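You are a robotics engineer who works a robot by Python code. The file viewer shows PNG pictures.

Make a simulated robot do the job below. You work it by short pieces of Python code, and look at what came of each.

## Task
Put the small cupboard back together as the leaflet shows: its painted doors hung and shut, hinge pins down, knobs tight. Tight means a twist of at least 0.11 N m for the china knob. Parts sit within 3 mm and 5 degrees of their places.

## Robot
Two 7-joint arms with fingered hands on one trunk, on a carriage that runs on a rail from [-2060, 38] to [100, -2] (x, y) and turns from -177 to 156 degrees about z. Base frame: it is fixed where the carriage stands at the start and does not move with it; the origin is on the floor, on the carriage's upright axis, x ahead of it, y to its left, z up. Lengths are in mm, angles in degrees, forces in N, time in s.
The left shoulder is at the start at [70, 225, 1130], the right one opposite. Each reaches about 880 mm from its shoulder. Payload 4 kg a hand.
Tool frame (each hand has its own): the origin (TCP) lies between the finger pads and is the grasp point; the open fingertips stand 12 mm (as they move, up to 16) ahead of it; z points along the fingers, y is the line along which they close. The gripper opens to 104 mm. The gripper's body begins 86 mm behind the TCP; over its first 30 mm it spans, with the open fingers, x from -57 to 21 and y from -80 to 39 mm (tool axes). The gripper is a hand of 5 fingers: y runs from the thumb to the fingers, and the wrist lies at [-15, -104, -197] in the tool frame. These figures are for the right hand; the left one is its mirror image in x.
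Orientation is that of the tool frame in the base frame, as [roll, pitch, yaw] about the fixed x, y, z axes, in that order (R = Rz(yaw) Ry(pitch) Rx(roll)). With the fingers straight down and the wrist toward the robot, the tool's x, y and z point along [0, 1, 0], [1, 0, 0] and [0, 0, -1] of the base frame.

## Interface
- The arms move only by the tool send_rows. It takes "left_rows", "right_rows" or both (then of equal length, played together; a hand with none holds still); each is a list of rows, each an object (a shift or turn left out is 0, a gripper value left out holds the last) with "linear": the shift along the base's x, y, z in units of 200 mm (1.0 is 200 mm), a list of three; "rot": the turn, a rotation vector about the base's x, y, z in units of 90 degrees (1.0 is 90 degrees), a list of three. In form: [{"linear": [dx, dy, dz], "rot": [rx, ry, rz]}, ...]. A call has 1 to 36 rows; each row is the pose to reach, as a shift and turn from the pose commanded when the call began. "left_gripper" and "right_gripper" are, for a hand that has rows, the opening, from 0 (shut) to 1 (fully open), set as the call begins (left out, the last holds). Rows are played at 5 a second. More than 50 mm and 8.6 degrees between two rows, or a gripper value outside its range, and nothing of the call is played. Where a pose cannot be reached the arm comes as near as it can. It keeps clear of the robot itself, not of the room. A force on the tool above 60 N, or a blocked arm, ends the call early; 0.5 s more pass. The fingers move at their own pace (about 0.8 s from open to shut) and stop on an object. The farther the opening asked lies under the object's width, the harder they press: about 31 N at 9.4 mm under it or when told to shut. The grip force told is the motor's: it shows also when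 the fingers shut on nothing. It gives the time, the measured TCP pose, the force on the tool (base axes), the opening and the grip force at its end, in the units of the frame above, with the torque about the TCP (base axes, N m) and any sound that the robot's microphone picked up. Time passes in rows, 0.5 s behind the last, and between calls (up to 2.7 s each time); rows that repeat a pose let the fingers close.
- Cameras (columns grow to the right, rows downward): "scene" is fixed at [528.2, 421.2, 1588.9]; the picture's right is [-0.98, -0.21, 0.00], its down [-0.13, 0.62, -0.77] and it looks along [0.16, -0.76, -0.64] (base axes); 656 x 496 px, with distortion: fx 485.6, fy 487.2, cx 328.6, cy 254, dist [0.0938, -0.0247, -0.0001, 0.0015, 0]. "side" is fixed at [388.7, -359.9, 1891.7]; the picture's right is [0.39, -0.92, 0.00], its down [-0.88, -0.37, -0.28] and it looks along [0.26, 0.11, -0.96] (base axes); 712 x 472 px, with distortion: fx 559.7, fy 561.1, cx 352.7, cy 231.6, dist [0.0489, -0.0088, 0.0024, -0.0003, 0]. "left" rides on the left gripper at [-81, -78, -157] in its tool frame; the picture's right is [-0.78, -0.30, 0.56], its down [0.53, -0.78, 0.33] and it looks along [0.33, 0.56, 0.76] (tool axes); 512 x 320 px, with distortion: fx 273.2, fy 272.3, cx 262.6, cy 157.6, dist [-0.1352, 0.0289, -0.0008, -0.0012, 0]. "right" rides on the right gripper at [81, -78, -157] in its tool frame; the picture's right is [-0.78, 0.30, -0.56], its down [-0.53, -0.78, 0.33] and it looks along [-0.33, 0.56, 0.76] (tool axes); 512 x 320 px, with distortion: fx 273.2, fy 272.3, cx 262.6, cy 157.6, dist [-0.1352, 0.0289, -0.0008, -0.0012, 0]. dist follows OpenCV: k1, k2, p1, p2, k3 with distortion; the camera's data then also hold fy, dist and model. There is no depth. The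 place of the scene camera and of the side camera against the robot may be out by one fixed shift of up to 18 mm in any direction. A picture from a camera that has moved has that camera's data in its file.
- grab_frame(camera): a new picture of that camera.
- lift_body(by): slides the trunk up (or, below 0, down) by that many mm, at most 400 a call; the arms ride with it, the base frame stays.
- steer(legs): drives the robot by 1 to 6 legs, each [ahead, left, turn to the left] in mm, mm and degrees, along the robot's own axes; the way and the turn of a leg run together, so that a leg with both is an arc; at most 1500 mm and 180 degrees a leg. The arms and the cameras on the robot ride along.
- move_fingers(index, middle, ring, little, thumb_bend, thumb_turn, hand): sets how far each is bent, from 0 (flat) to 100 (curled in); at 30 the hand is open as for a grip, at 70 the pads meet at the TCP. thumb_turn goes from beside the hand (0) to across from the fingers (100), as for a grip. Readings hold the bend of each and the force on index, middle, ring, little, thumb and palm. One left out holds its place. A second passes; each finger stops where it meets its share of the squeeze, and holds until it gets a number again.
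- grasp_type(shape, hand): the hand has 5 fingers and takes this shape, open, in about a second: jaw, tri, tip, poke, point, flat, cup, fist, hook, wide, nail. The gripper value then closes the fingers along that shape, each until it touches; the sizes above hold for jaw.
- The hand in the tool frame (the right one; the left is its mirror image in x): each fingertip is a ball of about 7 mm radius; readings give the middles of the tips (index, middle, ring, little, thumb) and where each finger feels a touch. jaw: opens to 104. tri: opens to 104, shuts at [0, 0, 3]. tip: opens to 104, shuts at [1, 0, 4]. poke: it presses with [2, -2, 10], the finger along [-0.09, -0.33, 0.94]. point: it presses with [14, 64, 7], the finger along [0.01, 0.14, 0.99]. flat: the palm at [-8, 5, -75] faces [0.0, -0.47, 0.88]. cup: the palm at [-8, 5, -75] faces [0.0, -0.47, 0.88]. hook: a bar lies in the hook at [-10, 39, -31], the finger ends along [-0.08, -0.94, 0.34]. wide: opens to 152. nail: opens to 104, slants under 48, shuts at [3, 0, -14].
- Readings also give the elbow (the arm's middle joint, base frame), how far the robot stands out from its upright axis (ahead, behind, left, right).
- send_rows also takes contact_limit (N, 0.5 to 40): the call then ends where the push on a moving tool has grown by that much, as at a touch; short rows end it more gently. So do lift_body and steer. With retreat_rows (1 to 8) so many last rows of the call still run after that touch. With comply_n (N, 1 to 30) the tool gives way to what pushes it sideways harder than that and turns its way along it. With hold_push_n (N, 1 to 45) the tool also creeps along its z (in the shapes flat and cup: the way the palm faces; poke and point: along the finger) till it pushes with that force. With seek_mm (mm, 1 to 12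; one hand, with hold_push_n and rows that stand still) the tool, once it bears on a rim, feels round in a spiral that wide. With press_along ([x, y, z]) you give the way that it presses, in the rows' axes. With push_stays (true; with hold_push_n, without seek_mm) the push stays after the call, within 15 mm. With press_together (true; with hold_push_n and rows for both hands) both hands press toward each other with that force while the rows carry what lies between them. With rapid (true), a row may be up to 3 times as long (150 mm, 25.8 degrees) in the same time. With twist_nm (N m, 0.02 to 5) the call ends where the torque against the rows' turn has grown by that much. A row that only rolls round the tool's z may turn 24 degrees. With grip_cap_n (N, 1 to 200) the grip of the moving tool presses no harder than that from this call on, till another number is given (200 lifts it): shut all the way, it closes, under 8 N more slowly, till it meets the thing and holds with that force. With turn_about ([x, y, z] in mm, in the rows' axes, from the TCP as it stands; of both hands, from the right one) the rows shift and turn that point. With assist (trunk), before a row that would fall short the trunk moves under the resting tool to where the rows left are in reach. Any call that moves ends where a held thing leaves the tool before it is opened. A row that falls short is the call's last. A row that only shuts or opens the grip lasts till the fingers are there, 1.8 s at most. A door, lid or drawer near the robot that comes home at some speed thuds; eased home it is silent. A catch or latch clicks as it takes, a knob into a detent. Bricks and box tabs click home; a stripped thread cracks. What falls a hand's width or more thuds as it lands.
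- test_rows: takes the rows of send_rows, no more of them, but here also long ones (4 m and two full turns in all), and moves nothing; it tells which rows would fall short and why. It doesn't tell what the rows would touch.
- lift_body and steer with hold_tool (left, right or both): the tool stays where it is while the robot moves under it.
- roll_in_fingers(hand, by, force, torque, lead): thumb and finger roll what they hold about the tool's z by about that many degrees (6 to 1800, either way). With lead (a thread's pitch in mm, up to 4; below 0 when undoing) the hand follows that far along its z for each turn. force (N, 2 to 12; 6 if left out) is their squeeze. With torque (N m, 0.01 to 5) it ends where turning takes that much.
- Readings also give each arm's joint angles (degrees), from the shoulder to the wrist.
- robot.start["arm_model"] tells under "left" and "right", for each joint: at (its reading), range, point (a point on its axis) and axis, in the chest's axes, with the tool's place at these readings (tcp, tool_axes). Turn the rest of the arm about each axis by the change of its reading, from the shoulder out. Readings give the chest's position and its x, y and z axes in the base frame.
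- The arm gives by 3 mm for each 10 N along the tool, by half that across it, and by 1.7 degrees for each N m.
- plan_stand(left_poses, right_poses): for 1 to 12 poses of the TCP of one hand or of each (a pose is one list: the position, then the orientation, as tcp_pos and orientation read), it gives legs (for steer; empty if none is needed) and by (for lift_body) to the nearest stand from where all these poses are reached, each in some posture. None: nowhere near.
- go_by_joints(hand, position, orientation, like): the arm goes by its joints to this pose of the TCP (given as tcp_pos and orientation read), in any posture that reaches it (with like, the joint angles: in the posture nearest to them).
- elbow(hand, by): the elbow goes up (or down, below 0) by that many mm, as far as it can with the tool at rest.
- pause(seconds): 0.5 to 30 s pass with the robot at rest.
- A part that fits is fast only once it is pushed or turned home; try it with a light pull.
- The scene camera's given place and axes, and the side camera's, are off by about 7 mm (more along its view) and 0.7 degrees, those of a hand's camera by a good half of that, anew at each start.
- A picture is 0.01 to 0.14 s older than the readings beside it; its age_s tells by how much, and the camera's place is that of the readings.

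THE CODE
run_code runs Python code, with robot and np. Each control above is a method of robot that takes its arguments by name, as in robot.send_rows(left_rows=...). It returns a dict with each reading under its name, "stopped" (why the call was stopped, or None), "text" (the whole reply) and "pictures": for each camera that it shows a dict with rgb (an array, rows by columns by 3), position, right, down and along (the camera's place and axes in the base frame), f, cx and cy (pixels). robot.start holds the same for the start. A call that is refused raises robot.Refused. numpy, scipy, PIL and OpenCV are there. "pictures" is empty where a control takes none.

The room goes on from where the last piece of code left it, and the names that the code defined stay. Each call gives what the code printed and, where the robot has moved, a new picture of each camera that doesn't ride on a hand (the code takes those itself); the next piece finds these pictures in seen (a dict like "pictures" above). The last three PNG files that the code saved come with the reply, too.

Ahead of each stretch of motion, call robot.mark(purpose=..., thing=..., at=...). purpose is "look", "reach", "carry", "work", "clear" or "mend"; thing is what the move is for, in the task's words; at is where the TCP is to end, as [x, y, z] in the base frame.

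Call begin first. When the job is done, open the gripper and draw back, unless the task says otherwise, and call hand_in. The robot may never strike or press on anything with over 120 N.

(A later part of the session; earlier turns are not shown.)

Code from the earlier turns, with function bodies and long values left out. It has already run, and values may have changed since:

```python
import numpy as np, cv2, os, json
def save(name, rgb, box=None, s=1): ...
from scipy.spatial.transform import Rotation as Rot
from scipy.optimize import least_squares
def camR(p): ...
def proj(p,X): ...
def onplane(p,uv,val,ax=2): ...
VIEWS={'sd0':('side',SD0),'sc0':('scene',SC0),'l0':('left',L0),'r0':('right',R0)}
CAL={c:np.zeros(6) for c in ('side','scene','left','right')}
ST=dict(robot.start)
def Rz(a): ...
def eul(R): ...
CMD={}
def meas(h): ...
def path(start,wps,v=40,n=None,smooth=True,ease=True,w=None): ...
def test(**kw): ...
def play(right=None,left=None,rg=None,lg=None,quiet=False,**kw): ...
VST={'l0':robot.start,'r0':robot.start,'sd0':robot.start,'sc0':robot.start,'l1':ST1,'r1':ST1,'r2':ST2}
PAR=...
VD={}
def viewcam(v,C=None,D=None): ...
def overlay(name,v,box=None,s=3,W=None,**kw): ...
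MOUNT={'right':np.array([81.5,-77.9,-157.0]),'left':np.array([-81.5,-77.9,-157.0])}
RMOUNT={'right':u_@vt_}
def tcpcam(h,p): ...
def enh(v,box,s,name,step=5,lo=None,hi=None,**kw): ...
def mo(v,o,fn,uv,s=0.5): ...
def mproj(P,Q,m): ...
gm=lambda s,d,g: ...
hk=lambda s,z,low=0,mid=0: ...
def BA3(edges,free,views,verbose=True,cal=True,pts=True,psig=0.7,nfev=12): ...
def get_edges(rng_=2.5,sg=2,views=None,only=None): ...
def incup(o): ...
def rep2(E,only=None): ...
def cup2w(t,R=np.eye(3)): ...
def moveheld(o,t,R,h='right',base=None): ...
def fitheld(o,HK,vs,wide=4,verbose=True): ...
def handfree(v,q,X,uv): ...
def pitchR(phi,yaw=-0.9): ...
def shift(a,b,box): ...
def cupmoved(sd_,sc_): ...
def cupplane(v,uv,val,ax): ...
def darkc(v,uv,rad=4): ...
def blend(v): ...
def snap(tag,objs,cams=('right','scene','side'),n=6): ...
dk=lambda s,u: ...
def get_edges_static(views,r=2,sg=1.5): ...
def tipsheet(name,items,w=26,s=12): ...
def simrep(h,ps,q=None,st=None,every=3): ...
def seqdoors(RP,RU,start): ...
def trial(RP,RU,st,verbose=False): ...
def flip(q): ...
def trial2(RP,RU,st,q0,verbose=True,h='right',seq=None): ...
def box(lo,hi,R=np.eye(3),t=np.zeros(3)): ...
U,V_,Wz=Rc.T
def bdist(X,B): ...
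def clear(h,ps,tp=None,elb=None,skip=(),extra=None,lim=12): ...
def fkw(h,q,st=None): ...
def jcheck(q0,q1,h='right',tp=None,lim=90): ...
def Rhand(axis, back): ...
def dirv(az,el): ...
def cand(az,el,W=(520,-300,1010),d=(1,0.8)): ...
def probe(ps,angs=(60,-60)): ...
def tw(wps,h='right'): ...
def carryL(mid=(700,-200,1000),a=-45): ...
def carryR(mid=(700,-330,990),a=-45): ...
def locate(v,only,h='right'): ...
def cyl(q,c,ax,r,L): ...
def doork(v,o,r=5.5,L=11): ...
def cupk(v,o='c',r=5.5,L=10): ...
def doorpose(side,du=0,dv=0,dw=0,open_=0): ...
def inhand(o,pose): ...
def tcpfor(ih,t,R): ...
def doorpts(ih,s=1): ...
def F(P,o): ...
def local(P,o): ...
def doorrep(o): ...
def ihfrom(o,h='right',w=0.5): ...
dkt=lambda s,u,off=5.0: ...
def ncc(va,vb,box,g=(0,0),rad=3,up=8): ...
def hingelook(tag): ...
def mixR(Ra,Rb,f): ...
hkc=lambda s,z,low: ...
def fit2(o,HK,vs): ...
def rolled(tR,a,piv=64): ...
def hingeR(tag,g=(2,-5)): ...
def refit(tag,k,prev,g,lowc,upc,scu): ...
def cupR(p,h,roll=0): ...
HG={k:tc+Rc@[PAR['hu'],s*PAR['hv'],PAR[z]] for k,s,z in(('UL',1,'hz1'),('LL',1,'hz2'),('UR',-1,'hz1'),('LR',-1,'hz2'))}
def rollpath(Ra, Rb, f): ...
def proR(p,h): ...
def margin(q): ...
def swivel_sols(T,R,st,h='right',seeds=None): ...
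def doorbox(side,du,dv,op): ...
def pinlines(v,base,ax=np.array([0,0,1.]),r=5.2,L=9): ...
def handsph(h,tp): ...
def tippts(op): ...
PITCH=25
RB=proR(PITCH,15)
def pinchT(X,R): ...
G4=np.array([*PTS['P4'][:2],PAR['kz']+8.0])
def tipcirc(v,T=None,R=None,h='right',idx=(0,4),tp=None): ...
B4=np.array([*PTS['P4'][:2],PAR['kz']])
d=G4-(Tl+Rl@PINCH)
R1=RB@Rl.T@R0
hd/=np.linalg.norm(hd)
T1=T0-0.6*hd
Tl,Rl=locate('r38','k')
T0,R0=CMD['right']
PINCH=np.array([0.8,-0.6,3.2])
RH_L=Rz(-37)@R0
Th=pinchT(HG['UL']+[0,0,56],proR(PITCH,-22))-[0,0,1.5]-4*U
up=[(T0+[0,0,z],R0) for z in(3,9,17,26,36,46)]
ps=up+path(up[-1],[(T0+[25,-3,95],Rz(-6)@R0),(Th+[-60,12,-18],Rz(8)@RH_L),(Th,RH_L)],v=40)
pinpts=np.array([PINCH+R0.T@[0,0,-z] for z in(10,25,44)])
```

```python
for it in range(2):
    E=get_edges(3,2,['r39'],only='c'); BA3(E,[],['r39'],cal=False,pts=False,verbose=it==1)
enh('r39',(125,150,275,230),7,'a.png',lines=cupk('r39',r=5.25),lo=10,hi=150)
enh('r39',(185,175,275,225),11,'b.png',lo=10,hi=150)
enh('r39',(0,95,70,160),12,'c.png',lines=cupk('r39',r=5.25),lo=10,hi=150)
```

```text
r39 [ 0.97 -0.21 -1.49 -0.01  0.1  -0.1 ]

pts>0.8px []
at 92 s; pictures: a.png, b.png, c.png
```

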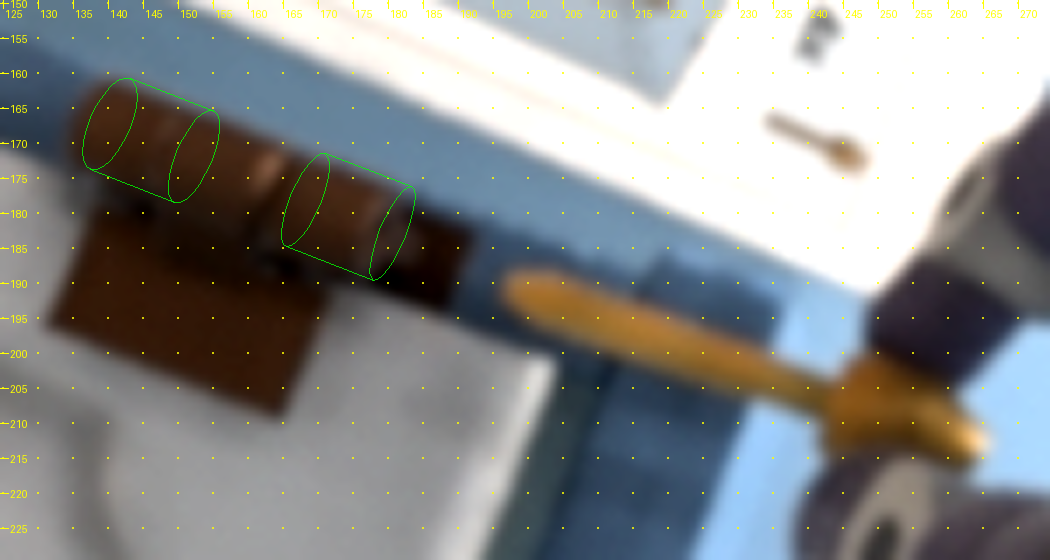

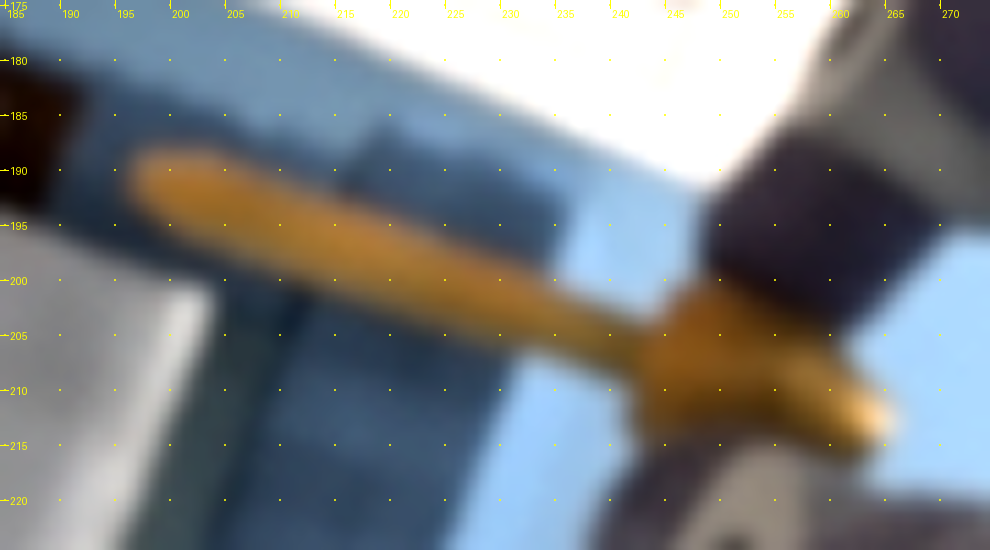

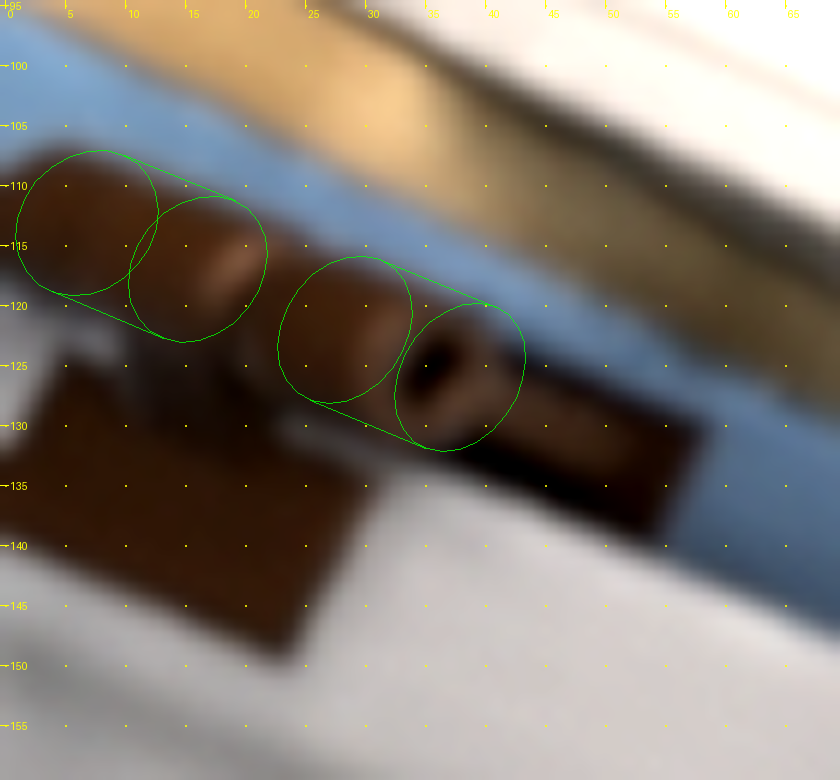

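```python
from scipy.ndimage import map_coordinates
def brass(v):
    c=VIEWS[v][1]['rgb'].astype(float); return (c[...,0]-c[...,2])/(c.sum(2)+60)*3
def linepts(v,a,b,half,n=8,base=None):
    g=brass(v); a=np.array(a,float); b=np.array(b,float); d=(b-a)/np.linalg.norm(b-a); nn=np.array([-d[1],d[0]]); out=[]
    for t in np.linspace(0,1,n):
        c=a+(b-a)*t; s=np.linspace(-half,half,41); P=c+s[:,None]*nn
        val=map_coordinates(g,[P[:,1],P[:,0]],order=1); i=val.argmax()
        if val[i]<0.15 or i<3 or i>37: continue
        l=(val[i]+val[:i].min())/2; r_=(val[i]+val[i:].min())/2
        il=np.where(val[:i]<l)[0]; ir=np.where(val[i:]<r_)[0]
        if len(il)==0 or len(ir)==0: continue
        k=il[-1]; sl=np.interp(l,val[k:k+2],s[k:k+2]); k=i+ir[0]; sr=np.interp(r_,val[k:k-2:-1] if k>1 else val[[k,k-1]],s[[k,k-1]])
        out.append(c+nn*(sl+sr)/2)
    return np.array(out)
def toolpose(v,h='right'):
    q=viewcam(v); c=CAL[h]
    R2=Rot.from_rotvec(np.radians(c[3:])).as_matrix().T@camR(q); pos=q['position']-c[:3]@R2
    R=R2.T@RMOUNT[h]; return pos-R@MOUNT[h],R
LS=35.0
def pinfit(lines,pts,pinch,Ls=None,psig=1.0,tsig=6):
    # lines: {view: Nx2}; pts: [(view,height along pin from head base (None=tip),uv,sig)]
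    Q={v:viewcam(v) for v in list(lines)+[p[0] for p in pts]}
    def un(x): 
        a=np.array([x[3],x[4],1.]); return x[:3],a/np.linalg.norm(a),(Ls or x[5])
    def f(x):
        B,a,L=un(x); r=[]
        for v,P in lines.items():
            if len(P)==0: continue
            u=proj(Q[v],np.array([B-a*L,B])); d=u[1]-u[0]; n=np.array([-d[1],d[0]])/np.linalg.norm(d)
            r.append((P-u[0])@n/(0.25*np.sqrt(len(P)/2)))
        for v,hh,uv,s in pts: r.append((proj(Q[v],B+a*(-L if hh is None else hh))[0]-uv)/s)
        if pinch is not None: r.append((B+7.3*a-pinch)/psig)
        r.append(x[3:5]/np.radians(tsig)); r.append([(x[5]-35)/5])
        return np.concatenate(r)
    s=least_squares(f,np.r_[pinch-[0,0,7.3],0,0,35]); B,a,L=un(s.x)
    return B,a,L,s.fun.round(1)
def pinrep(k,B,a,L):
    Rc,tc=F(PAR,'c'); print('tip',(Rc.T@(B-a*L-HG[k])).round(2),'head base',(Rc.T@(B-HG[k])).round(2),'lean (du,dv per height, deg)',np.degrees((Rc.T@a)[:2]).round(2),'L',round(L,1))
Tl,Rl=toolpose('r39'); print(Tl,meas('right')[0],CMD['right'][0])
ln={'r39':linepts('r39',(203,192.6),(240,206),7),'sc39':linepts('sc39',(287,200.5),(287.6,205.5),3.2,5)}
print(ln)
pts=[('r39',None,(196.3,190.6),0.7),('r39',0,(244,207.3),0.8),('sc39',None,(287.7,207.6),0.6),('sd39',14.5,(434.2,142.7),0.5)]
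B,a,L,res=pinfit(ln,pts,Tl+Rl@PINCH); pinrep('UL',B,a,L); print(res); print('pinch in tool',Rl.T@(B+7.3*a-Tl))
```

```text
[ 781.66666319 -339.55965568 1097.49807122] [ 783.3 -339.5 1096. ] [ 785.78212375 -340.07734594 1093.81316048]
{'r39': array([[203.10671482, 192.30533968],
       [208.3372926 , 194.37186797],
       [213.55736299, 196.46740924],
       [218.93033195, 198.14076785],
       [224.20147241, 200.09529473],
       [229.5595802 , 201.80968793],
       [234.83401123, 203.7551289 ],
       [240.1025688 , 205.71678765]]), 'sc39': array([[287.09703602, 200.48835568],
       [287.1929207 , 201.74484952],
       [287.33862143, 202.99536543],
       [287.45466942, 204.24943967],
       [287.62065082, 205.4975219 ]])}
tip [-7.05 -1.1  14.29] head base [-6.76 -0.32 50.24] lean (du,dv per height, deg) [0.46 1.24] L 36.0
[-0.7 -0.2  0.3 -0.   0.2 -0.1  0.1  0.3 -0.1 -0.1 -0.  -0.   0.1  0.1 -0.4  0.8 -0.2  0.1 -0.1  0.3  1.2  1.4 -0.6 -0.6  0.1  0.2  0.2]
pinch in tool [ 0.72027665 -0.62965108  4.8787025 ]
at 92 s; pictures: none, as the robot has not moved
```

```python
def pinmove(B,a,L,tip_to,base=None,frac=1.0):
    T0,R0=base or CMD['right']; Tl_=Tl
    rv=np.cross(a,[0,0,1.]); D=Rot.from_rotvec(rv*frac).as_matrix(); tip=B-a*L
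    return T0+(tip_to+D@(Tl_-tip)-Tl_),D@R0
P1_=pinmove(B,a,L,HG['UL']+[0,0,8]-0.8*U); P2_=pinmove(B,a,L,HG['UL']+[0,0,3]-0.2*U)
r=play(right=path(CMD['right'],[P1_,P2_],n=4))
def pinlook(tag,k,prevtool,cams=('right','scene','side'),boxes=None):
    global Tl,Rl
    vs=snap(tag,'c',cams); v='r'+tag; VD[v]=VD[prevtool].copy()*0.7
    for it in range(3):
        E=get_edges(4 if it==0 else 2,2,[v],only='c'); BA3(E,[],[v],cal=False,pts=False,verbose=False)
    Tl,Rl=toolpose(v); print('located',Tl.round(1),'read',ST['right_tcp_pos'],'VD',VD[v].round(2)); return vs
INH=(toolpose('r39')[1].T@(B-toolpose('r39')[0]),toolpose('r39')[1].T@a)
vs=pinlook('40','UL','r39')
def pindraw(v,B,a,L): 
    q=viewcam(v); return cyl(q,B-a*(L-5)/2,a,2.4,L-5)+[proj(q,np.array([B-a*L,B-a*(L-5)]))]+cyl(q,B+a*4.5,a,5.3,9)
B=Tl+Rl@INH[0]; a=Rl@INH[1]; pinrep('UL',B,a,L)
enh('r40',(125,150,275,230),7,'a.png',lines=cupk('r40',r=5.25)+pindraw('r40',B,a,L),lo=10,hi=150)
enh('sc40',(270,195,300,230),22,'b.png',lines=cupk('sc40',r=5.25)+pindraw('sc40',B,a,L),lo=10,hi=170)
enh('sd40',(415,130,450,170),20,'c.png',lines=cupk('sd40',r=5.25)+pindraw('sd40',B,a,L),lo=10,hi=190)
```

```text
right t 93.6 stopped: None | tcp [ 792.9 -339.  1084.6] err [0.6 1.1 2.1] [-0.2  0.2  0. ] | F [-0.3, -0.5, -0.4] M [-0.01, -0.01, 0.03] | w 4.5 8.9 [8.8, 0.1, 0.0, 0.1, 8.9, 0.0] 
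    q [18.3, 57.6, 17.0, 110.5, 57.5, -62.3, -66.0] elbow [370.2, -463.4, 968.4] chest z 1130.9
   * right_touch : [[2.4, 4.5, 5.1], None, None, None, [1.0, -7.1, 3.9]]
   * right joints allow a turn about the tool's z of : [100.0, -190.0]
located [ 791.1 -339.5 1085.8] read [792.9, -339.0, 1084.6] VD [ 0.89  0.21 -1.41  0.03 -0.02 -0.01]
tip [2.8  0.21 2.62] head base [ 2.74  0.17 38.57] lean (du,dv per height, deg) [-0.1  -0.08] L 36.0
at 94 s; pictures: scene, side, a.png, b.png, c.png
```

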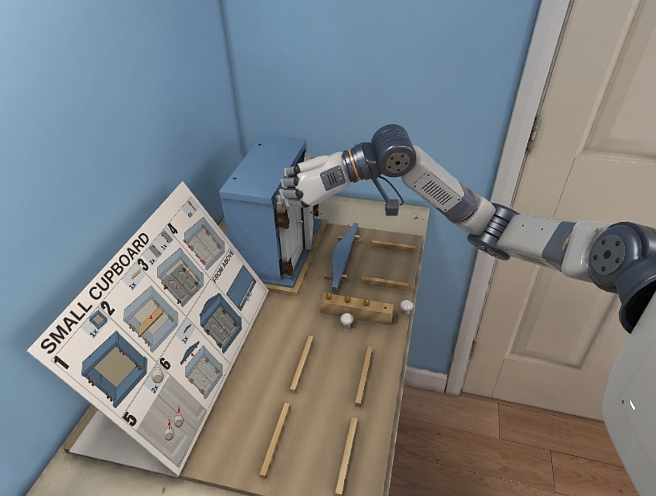

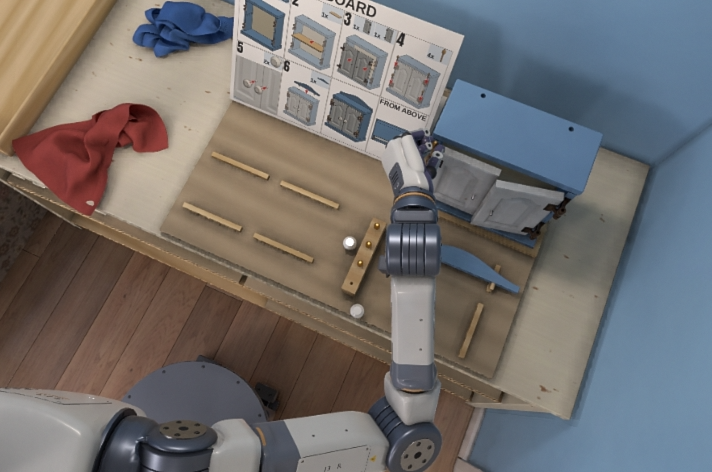

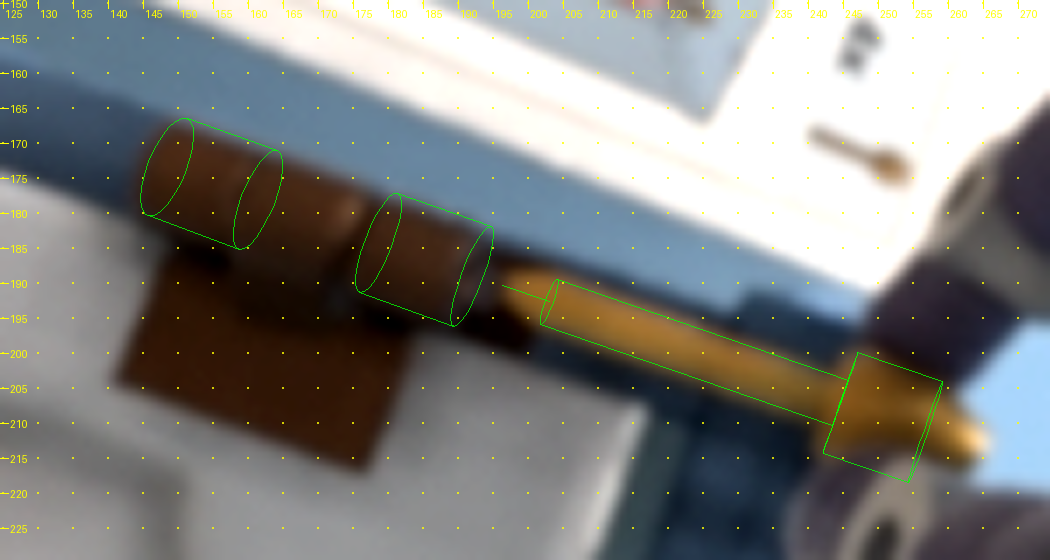

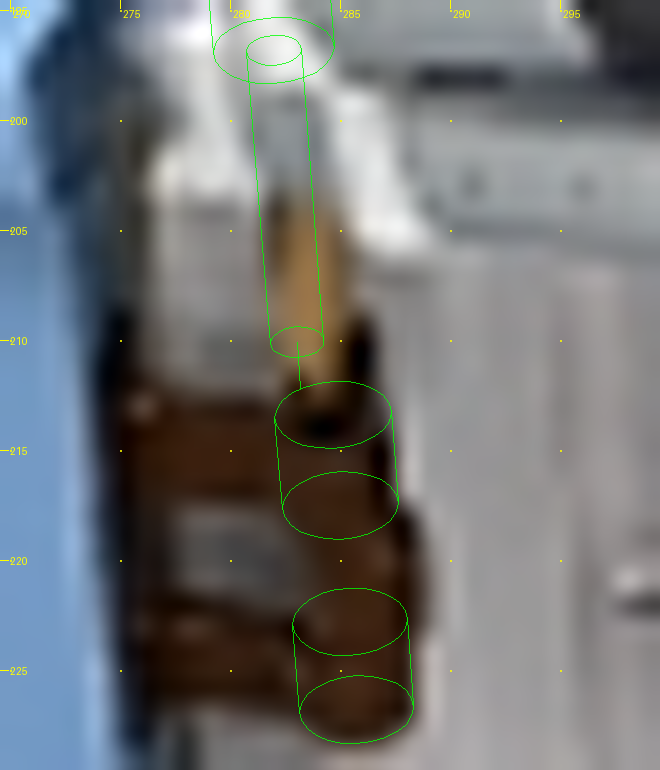

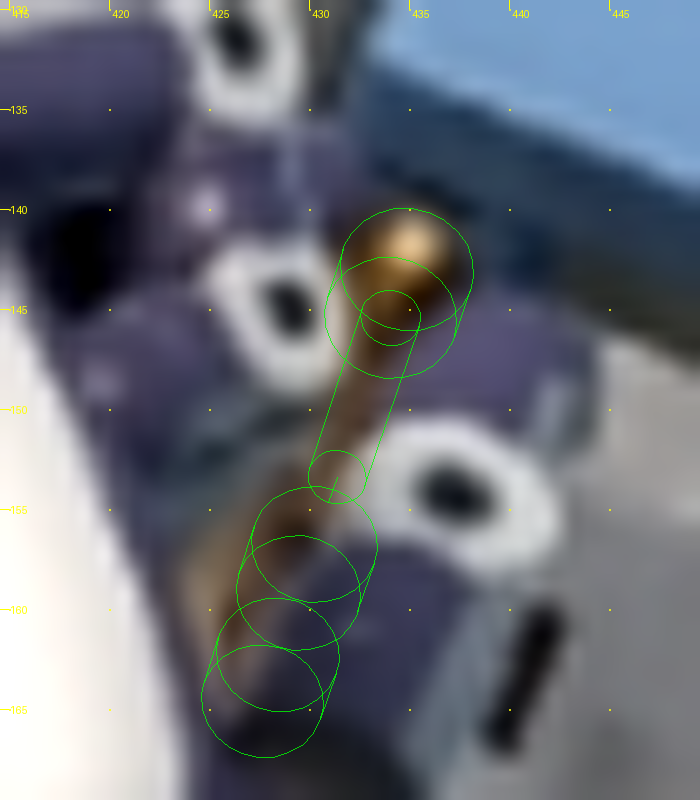

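```python
ln={'r40':linepts('r40',(203,192.6),(240,206),7),'sc40':linepts('sc40',(283.6,204.8),(284.0,210.5),3.2,5)}
pts=[('r40',None,(195.8,190.6),0.7),('r40',0,(244,207.3),0.8),('sc40',None,(284.15,212.6),0.6),('sd40',14.5,(435.1,141.7),0.5)]
B,a,L,res=pinfit(ln,pts,Tl+Rl@PINCH,psig=2,Ls=36); pinrep('UL',B,a,L); print(res); print(ln['sc40'])
print(darkc('sc35',(284.2,213.8),2),proj(viewcam('sc35'),HG['UL']))
```

```text
tip [0.47 0.16 2.5 ] head base [ 1.71  0.04 38.48] lean (du,dv per height, deg) [ 1.97 -0.2 ] L 36
[-0.5 -0.2  0.   0.  -0.1  0.   0.1  0.4 -0.3 -0.1 -0.1  0.   0.8 -0.2 -0.8  0.6 -0.1  0.3 -0.4  0.5  0.3  0.3 -0.4 -0.4  0.3 -0.   0. ]
[[283.30897711 204.82042266]
 [283.55243938 206.23535513]
 [283.72941728 207.65495317]
 [283.95973614 209.07080799]
 [284.42694566 210.4700389 ]]
(np.float64(284.53), np.float64(213.42)) [[284.66709315 213.37753237]]
at 94 s; pictures: none, as the robot has not moved
```

```python
T0,R0=CMD['right']
zs=[1.5,3.5,5.5,8,11,13.5,15.5,17.5,20,23,25.5,28,31,34,36.5,38,39]
ps=[(T0-U*(0.6+1.1*min(1,z/25))-Wz*z,R0) for z in zs]
robot.mark(purpose='work',thing='hinge pin',at=[float(x) for x in ps[-1][0]])
r=play(right=ps,contact_limit=4)
print(ST['right_fingertips'],'went',(T0-meas('right')[0]))
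vs=snap('41','c')
enh('r41',(165,160,285,245),8,'a.png',lo=10,hi=150)
enh('sc41',(265,190,305,240),16,'b.png',lo=10,hi=170)
enh('sd41',(410,135,450,175),20,'c.png',lo=10,hi=190)
```

```text
right t 97.3 stopped: stopped in row 16 (right hand): the force on the tool changed by as much as was asked; the commanded pose now lies on the row's line, as far along as the tool got | tcp [ 789.3 -337.9 1051. ] err [-1.3  2.2  7.5] [-0.1  0.2  0. ] | F [-1.7, 2.2, 1.0] M [0.04, 0.02, -0.02] | w 3.9 9.3 [10.9, 0.0, 0.0, 0.0, 9.0, 0.0] 
    q [12.6, 54.6, 19.2, 111.8, 55.7, -59.4, -67.4] elbow [355.6, -454.4, 948.8] chest z 1130.9
   * right_touch : [[0.2, 6.0, 6.0], None, None, None, [-0.6, -6.2, 3.8]]
   * right joints allow a turn about the tool's z of : [90.0, -190.0]
   * stopped in row 16 (right hand) : the force on the tool changed by as much as was asked; the commanded pose now lies on the row's line, as far along as the tool got
[[2.0, 9.6, 5.1], [-9.3, -1.8, -58.2], [-24.9, -3.4, -66.4], [-36.7, -5.9, -69.9], [-0.4, -12.0, 3.0]] went [ 2.96476799 -2.19108428 31.54960564]
at 97 s; pictures: scene, side, a.png, b.png, c.png
```

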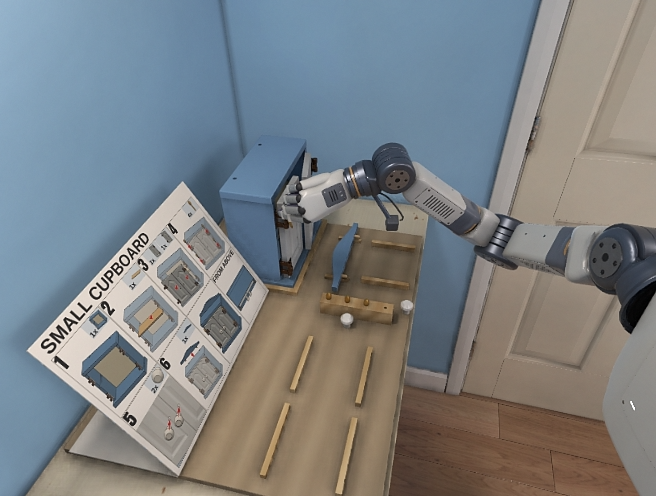

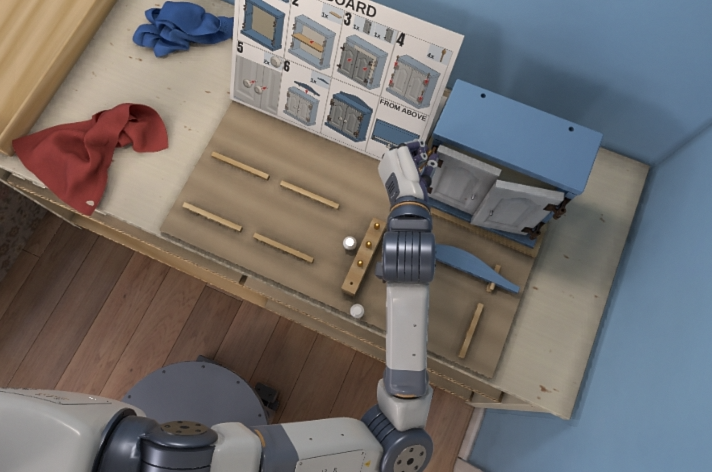

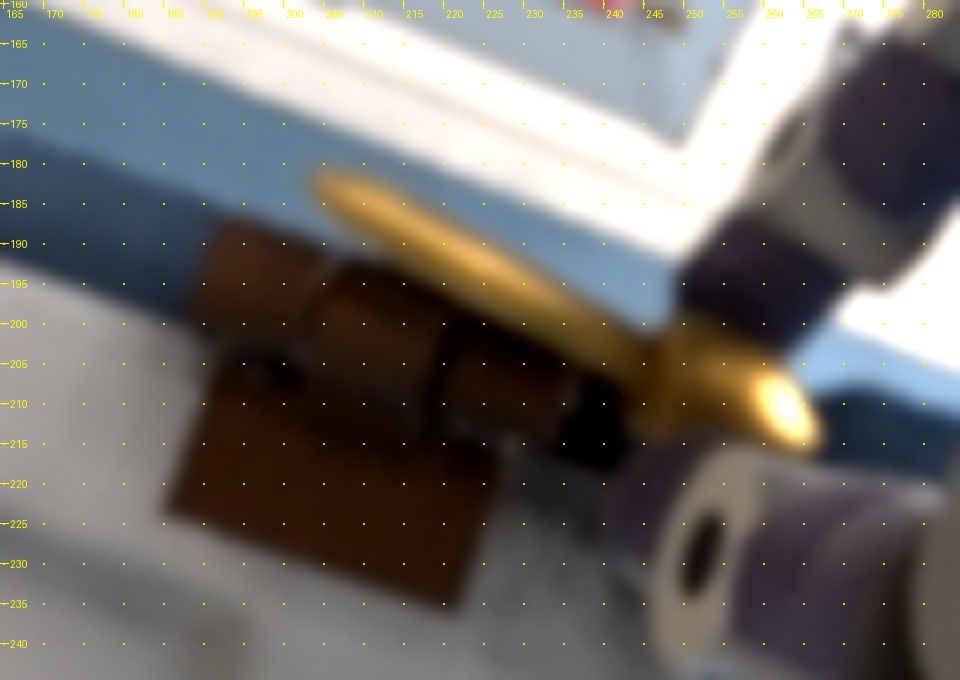

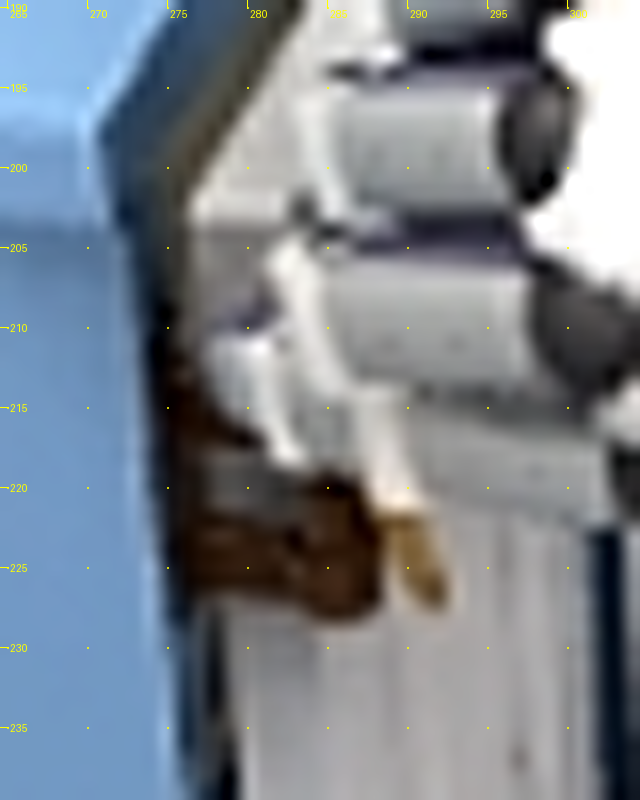

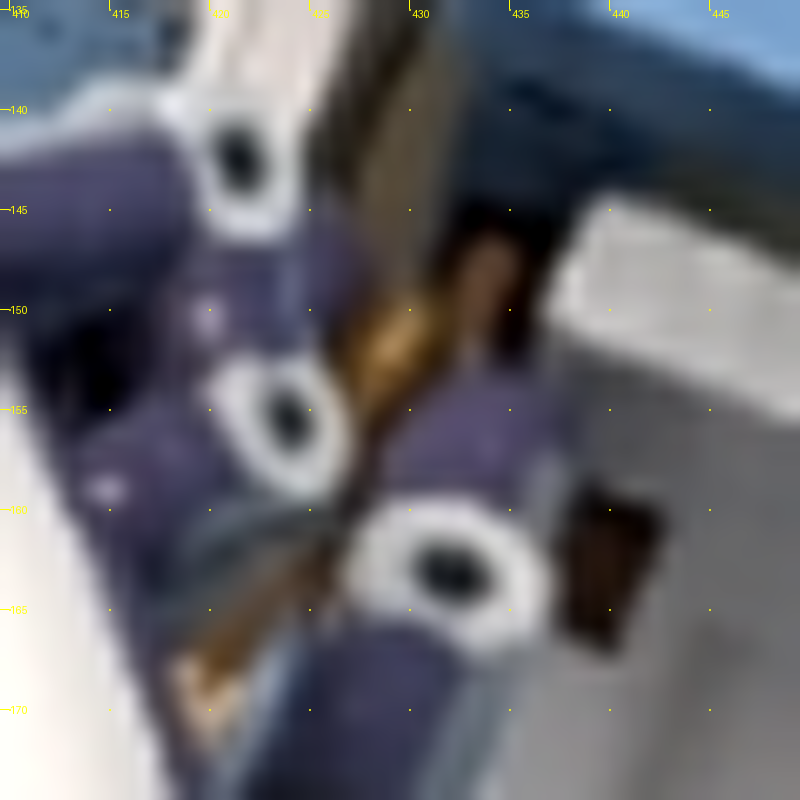

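```python
for v0,v1 in(('39','40'),('40','41')):
    pass
j39=darkc('sd39',(436.5,155),2); j40=darkc('sd40',(437.3,154.4),2); j41=darkc('sd41',(432.2,163.2),2); print(j39,j40,j41)
VD['r41']=VD['r40'].copy()*0.5
for it in range(3):
    E=get_edges(4 if it==0 else 2,2,['r41'],only='c'); BA3(E,[],['r41'],cal=False,pts=False,verbose=False)
for v,j in(('39',j39),('40',j40),('41',j41)):
    T,R=toolpose('r'+v); X=onplane(viewcam('sd'+v),j,T[2]+13); print(v,T.round(1),'thumb joint',X.round(1),'rel',(X-T).round(1), 'read',VST['r'+v]['right_tcp_pos'] if 'r'+v in VST else None)
Tl,Rl=toolpose('r41')
enh('r41',(165,160,285,245),8,'a.png',lines=cupk('r41',r=5.25),lo=10,hi=150)
print('door',ncc('sd35','sd41',(470,155,503,178)),ncc('sd35','sd41',(538,200,556,214)),cupmoved(VIEWS['sd41'][1]['rgb'],VIEWS['sc41'][1]['rgb']))
ln={'r41':linepts('r41',(209,184.5),(241,202),7),'sc41':linepts('sc41',(289.8,222.5),(291.2,225.8),3.2,4)}
pts=[('r41',None,(202.7,181.7),0.7),('r41',0,(247,205),1.2),('sc41',None,(291.9,227.3),0.6),('sd41',12,(429.2,151.3),0.8)]
B,a,L,res=pinfit(ln,pts,Tl+Rl@PINCH,psig=1.5,Ls=36,tsig=30); pinrep('UL',B,a,L); print(res)
overlay('b.png','r41',s=2)
enh('sd40',(415,130,450,170),20,'c.png',lo=10,hi=120)
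```

```text
(np.float64(436.28), np.float64(155.25)) (np.float64(437.23), np.float64(154.4)) (np.float64(432.17), np.float64(163.36))
39 [ 781.7 -339.6 1097.5] thumb joint [ 763.6 -351.6 1110.5] rel [-18.1 -12.   13. ] read [783.3, -339.5, 1096.0]
40 [ 791.1 -339.5 1085.8] thumb joint [ 771.  -352.2 1098.8] rel [-20.1 -12.7  13. ] read [792.9, -339.0, 1084.6]
41 [ 788.8 -337.3 1052.1] thumb joint [ 769.3 -349.5 1065.1] rel [-19.5 -12.2  13. ] read [789.3, -337.9, 1051.0]
door (array([ 0.25 , -0.125]), 0.959) (array([0., 0.]), 0.996) [(array([ 0.12, -0.34], dtype=float32), 0.96), (array([ 0.15, -0.33], dtype=float32), 0.962), (array([-0.59,  0.05], dtype=float32), 0.927)]
tip [-16.06   9.   -26.44] head base [-2.85  3.75  6.63] lean (du,dv per height, deg) [21.03 -8.37] L 36
[-0.1 -0.4 -0.4 -0.1 -0.3 -0.2 -0.2  2.  -2.4  0.8  0.4  0.5 -0.3 -1.   0.7  0.8 -0.1  0.9  2.2 -0.3  0.6 -0.1  0.4  0.8 -0.3  0. ]
at 97 s; pictures: a.png, b.png, c.png
```

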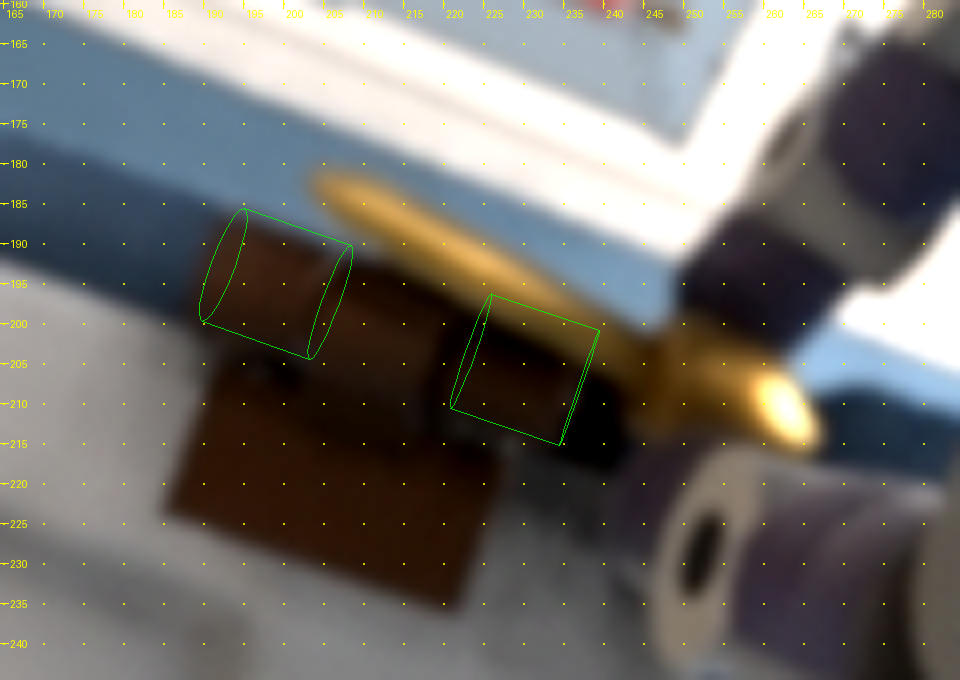

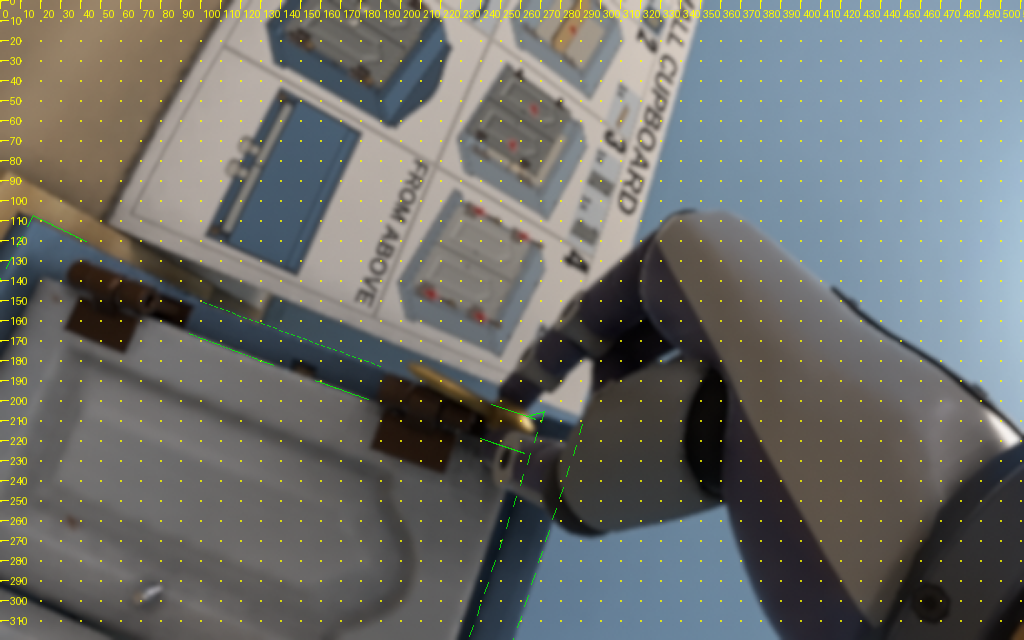

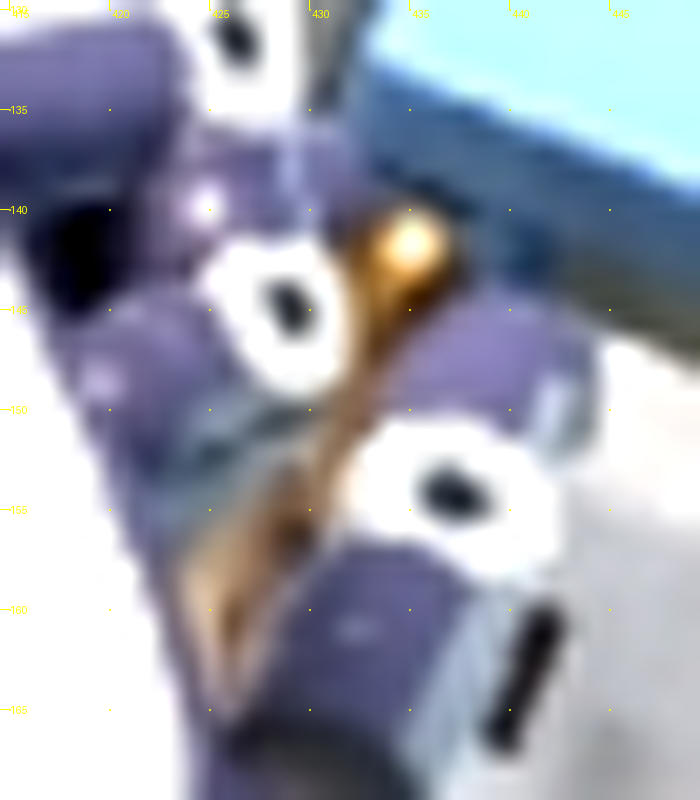

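```python
print('lean in tool',Rl.T@a)
base=CMD['right']
w1=pinmove(B,a,L,B-a*L+[-3,1,3],frac=0.0)
w2=pinmove(B,a,L,HG['UL']+[-15,7,-4],frac=0.45)
w3=pinmove(B,a,L,HG['UL']+[-7,3,13],frac=0.9)
w4=pinmove(B,a,L,HG['UL']+[0.5,0,16],frac=1.0)
w5=pinmove(B,a,L,HG['UL']+[0.5,0,7],frac=1.0)
ps=path(base,[w1,w2,w3,w4],v=14,w=5)+path(w4,[w5],n=3,ease=False)
print(len(ps),eul(w5[1]),w5[1][:,2]); test(right=ps); print(clear('right',ps,lim=12))
robot.mark(purpose='mend',thing='hinge pin',at=[float(x) for x in w5[0]])
INH=(Rl.T@(B-Tl),Rl.T@a)
r=play(right=ps)
vs=pinlook('42','UL','r41')
B=Tl+Rl@INH[0]; a=Rl@INH[1]; pinrep('UL',B,a,L)
enh('r42',(125,140,275,230),7,'a.png',lines=cupk('r42',r=5.25)+pindraw('r42',B,a,L),lo=10,hi=150)
enh('sc42',(270,195,300,230),22,'b.png',lo=10,hi=170)
enh('sd42',(415,130,450,170),20,'c.png',lo=10,hi=190)
```

```text
lean in tool [-0.99925217  0.02008446 -0.03304108]
10 [156.51263205  87.13284486 134.73358393] [ 0.92781353 -0.37021269 -0.04587612]
every row is in reach
right fingertips at the last pose, as now bent (base frame): [[799.0, -335.0, 1085.0], [736.0, -323.0, 1097.0], [729.0, -322.0, 1114.0], [725.0, -323.0, 1126.0], [789.0, -354.0, 1086.0]]
{'h1hz1': (9.3, 'idx', 0), 'doorL': (7.2, 'th', 0), 'cup': (9.3, 'idx', 9)}
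right t 99.7 stopped: None | tcp [ 791.5 -343.5 1084.1] err [ 1.4 -2.9 -2.4] [ 0.  0. -0.] | F [-0.7, 0.4, -0.8] M [0.01, -0.03, 0.0] | w 4.1 8.8 [8.8, 0.0, 0.1, 0.0, 8.5, 0.1] 
    q [5.0, 48.9, 23.4, 115.8, 47.2, -40.6, -79.8] elbow [327.1, -443.6, 915.6] chest z 1130.9
   * right_touch : [[1.7, 3.9, 4.2], None, None, None, [1.4, -6.9, 5.0]]
   * right joints allow a turn about the tool's z of : [100.0, -150.0]
located [ 772.9 -342.6 1081. ] read [791.5, -343.5, 1084.1] VD [  3.86  -1.98 -18.51  -0.16  -0.02   0.02]
tip [-16.17  -2.91   0.4 ] head base [-15.72  -3.02  36.39] lean (du,dv per height, deg) [ 0.72 -0.17] L 36
at 100 s; pictures: scene, side, a.png, b.png, c.png
```

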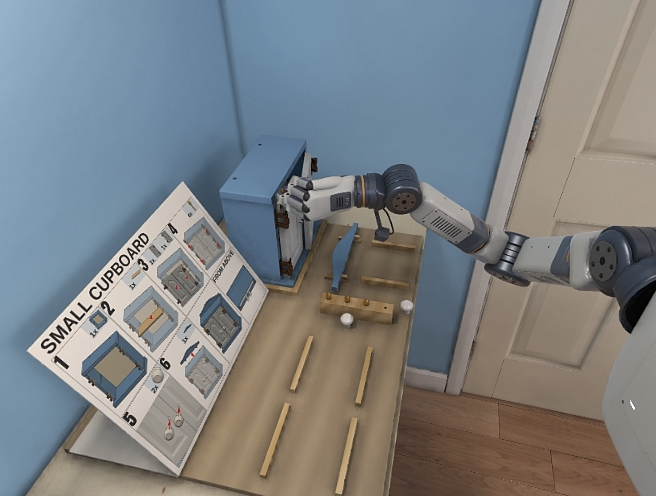

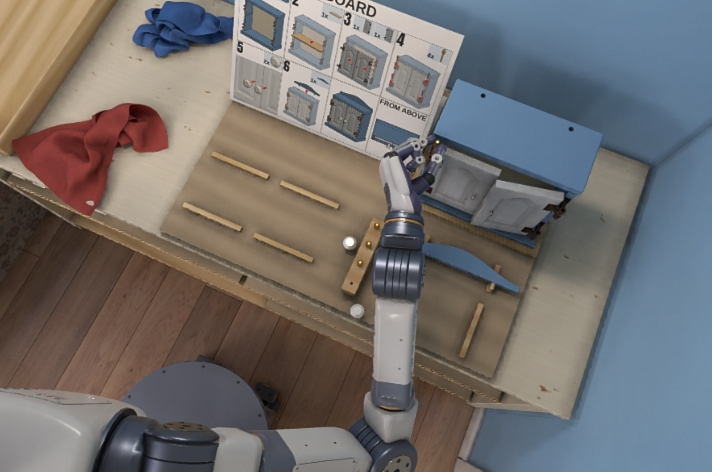

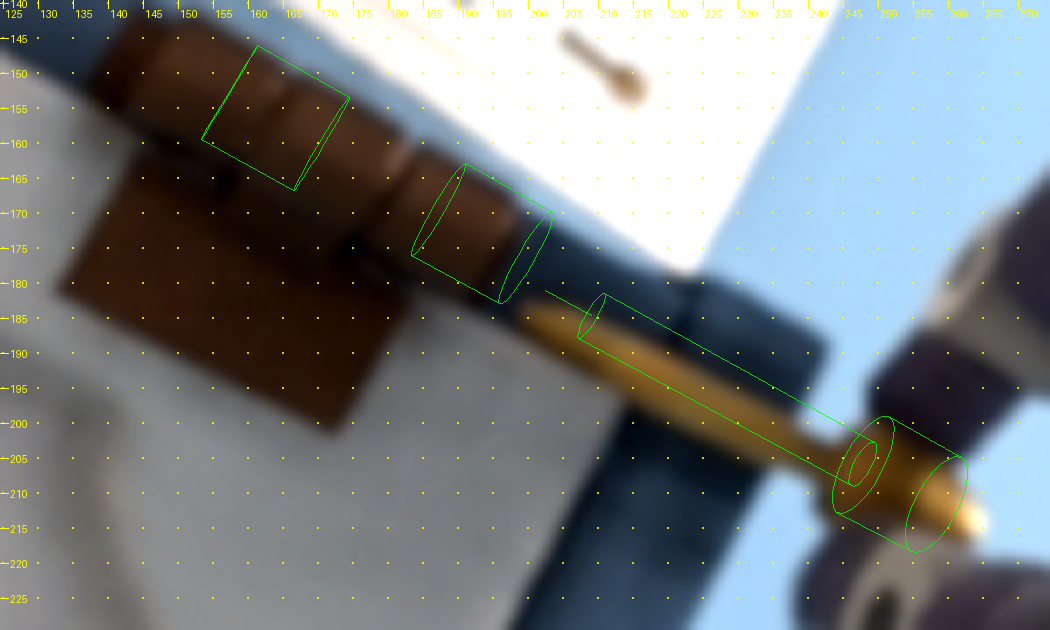

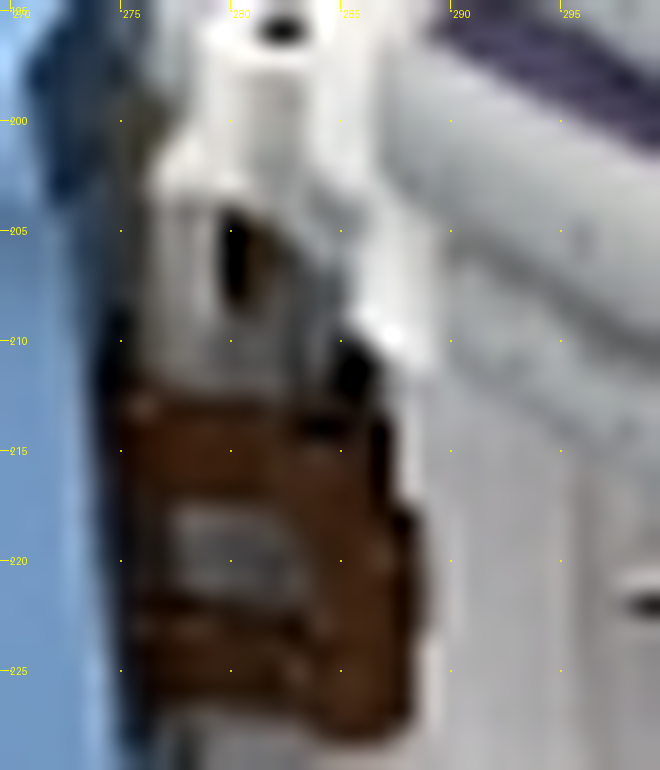

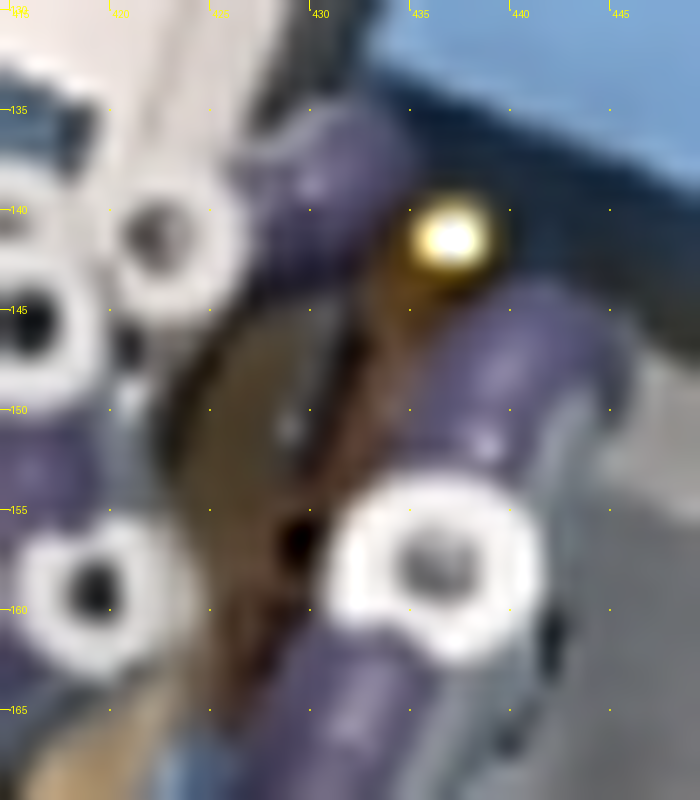

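```python
VD['r42']=np.zeros(6)
enh('r42',(0,50,280,230),3,'a.png',lines=cupk('r42',r=5.25),lo=10,hi=150,step=10)
enh('r42',(130,135,230,200),10,'b.png',lines=cupk('r42',r=5.25),lo=10,hi=110)
enh('r42',(0,50,70,110),12,'c.png',lines=cupk('r42',r=5.25),lo=10,hi=110)
```

```text
at 100 s; pictures: a.png, b.png, c.png
```

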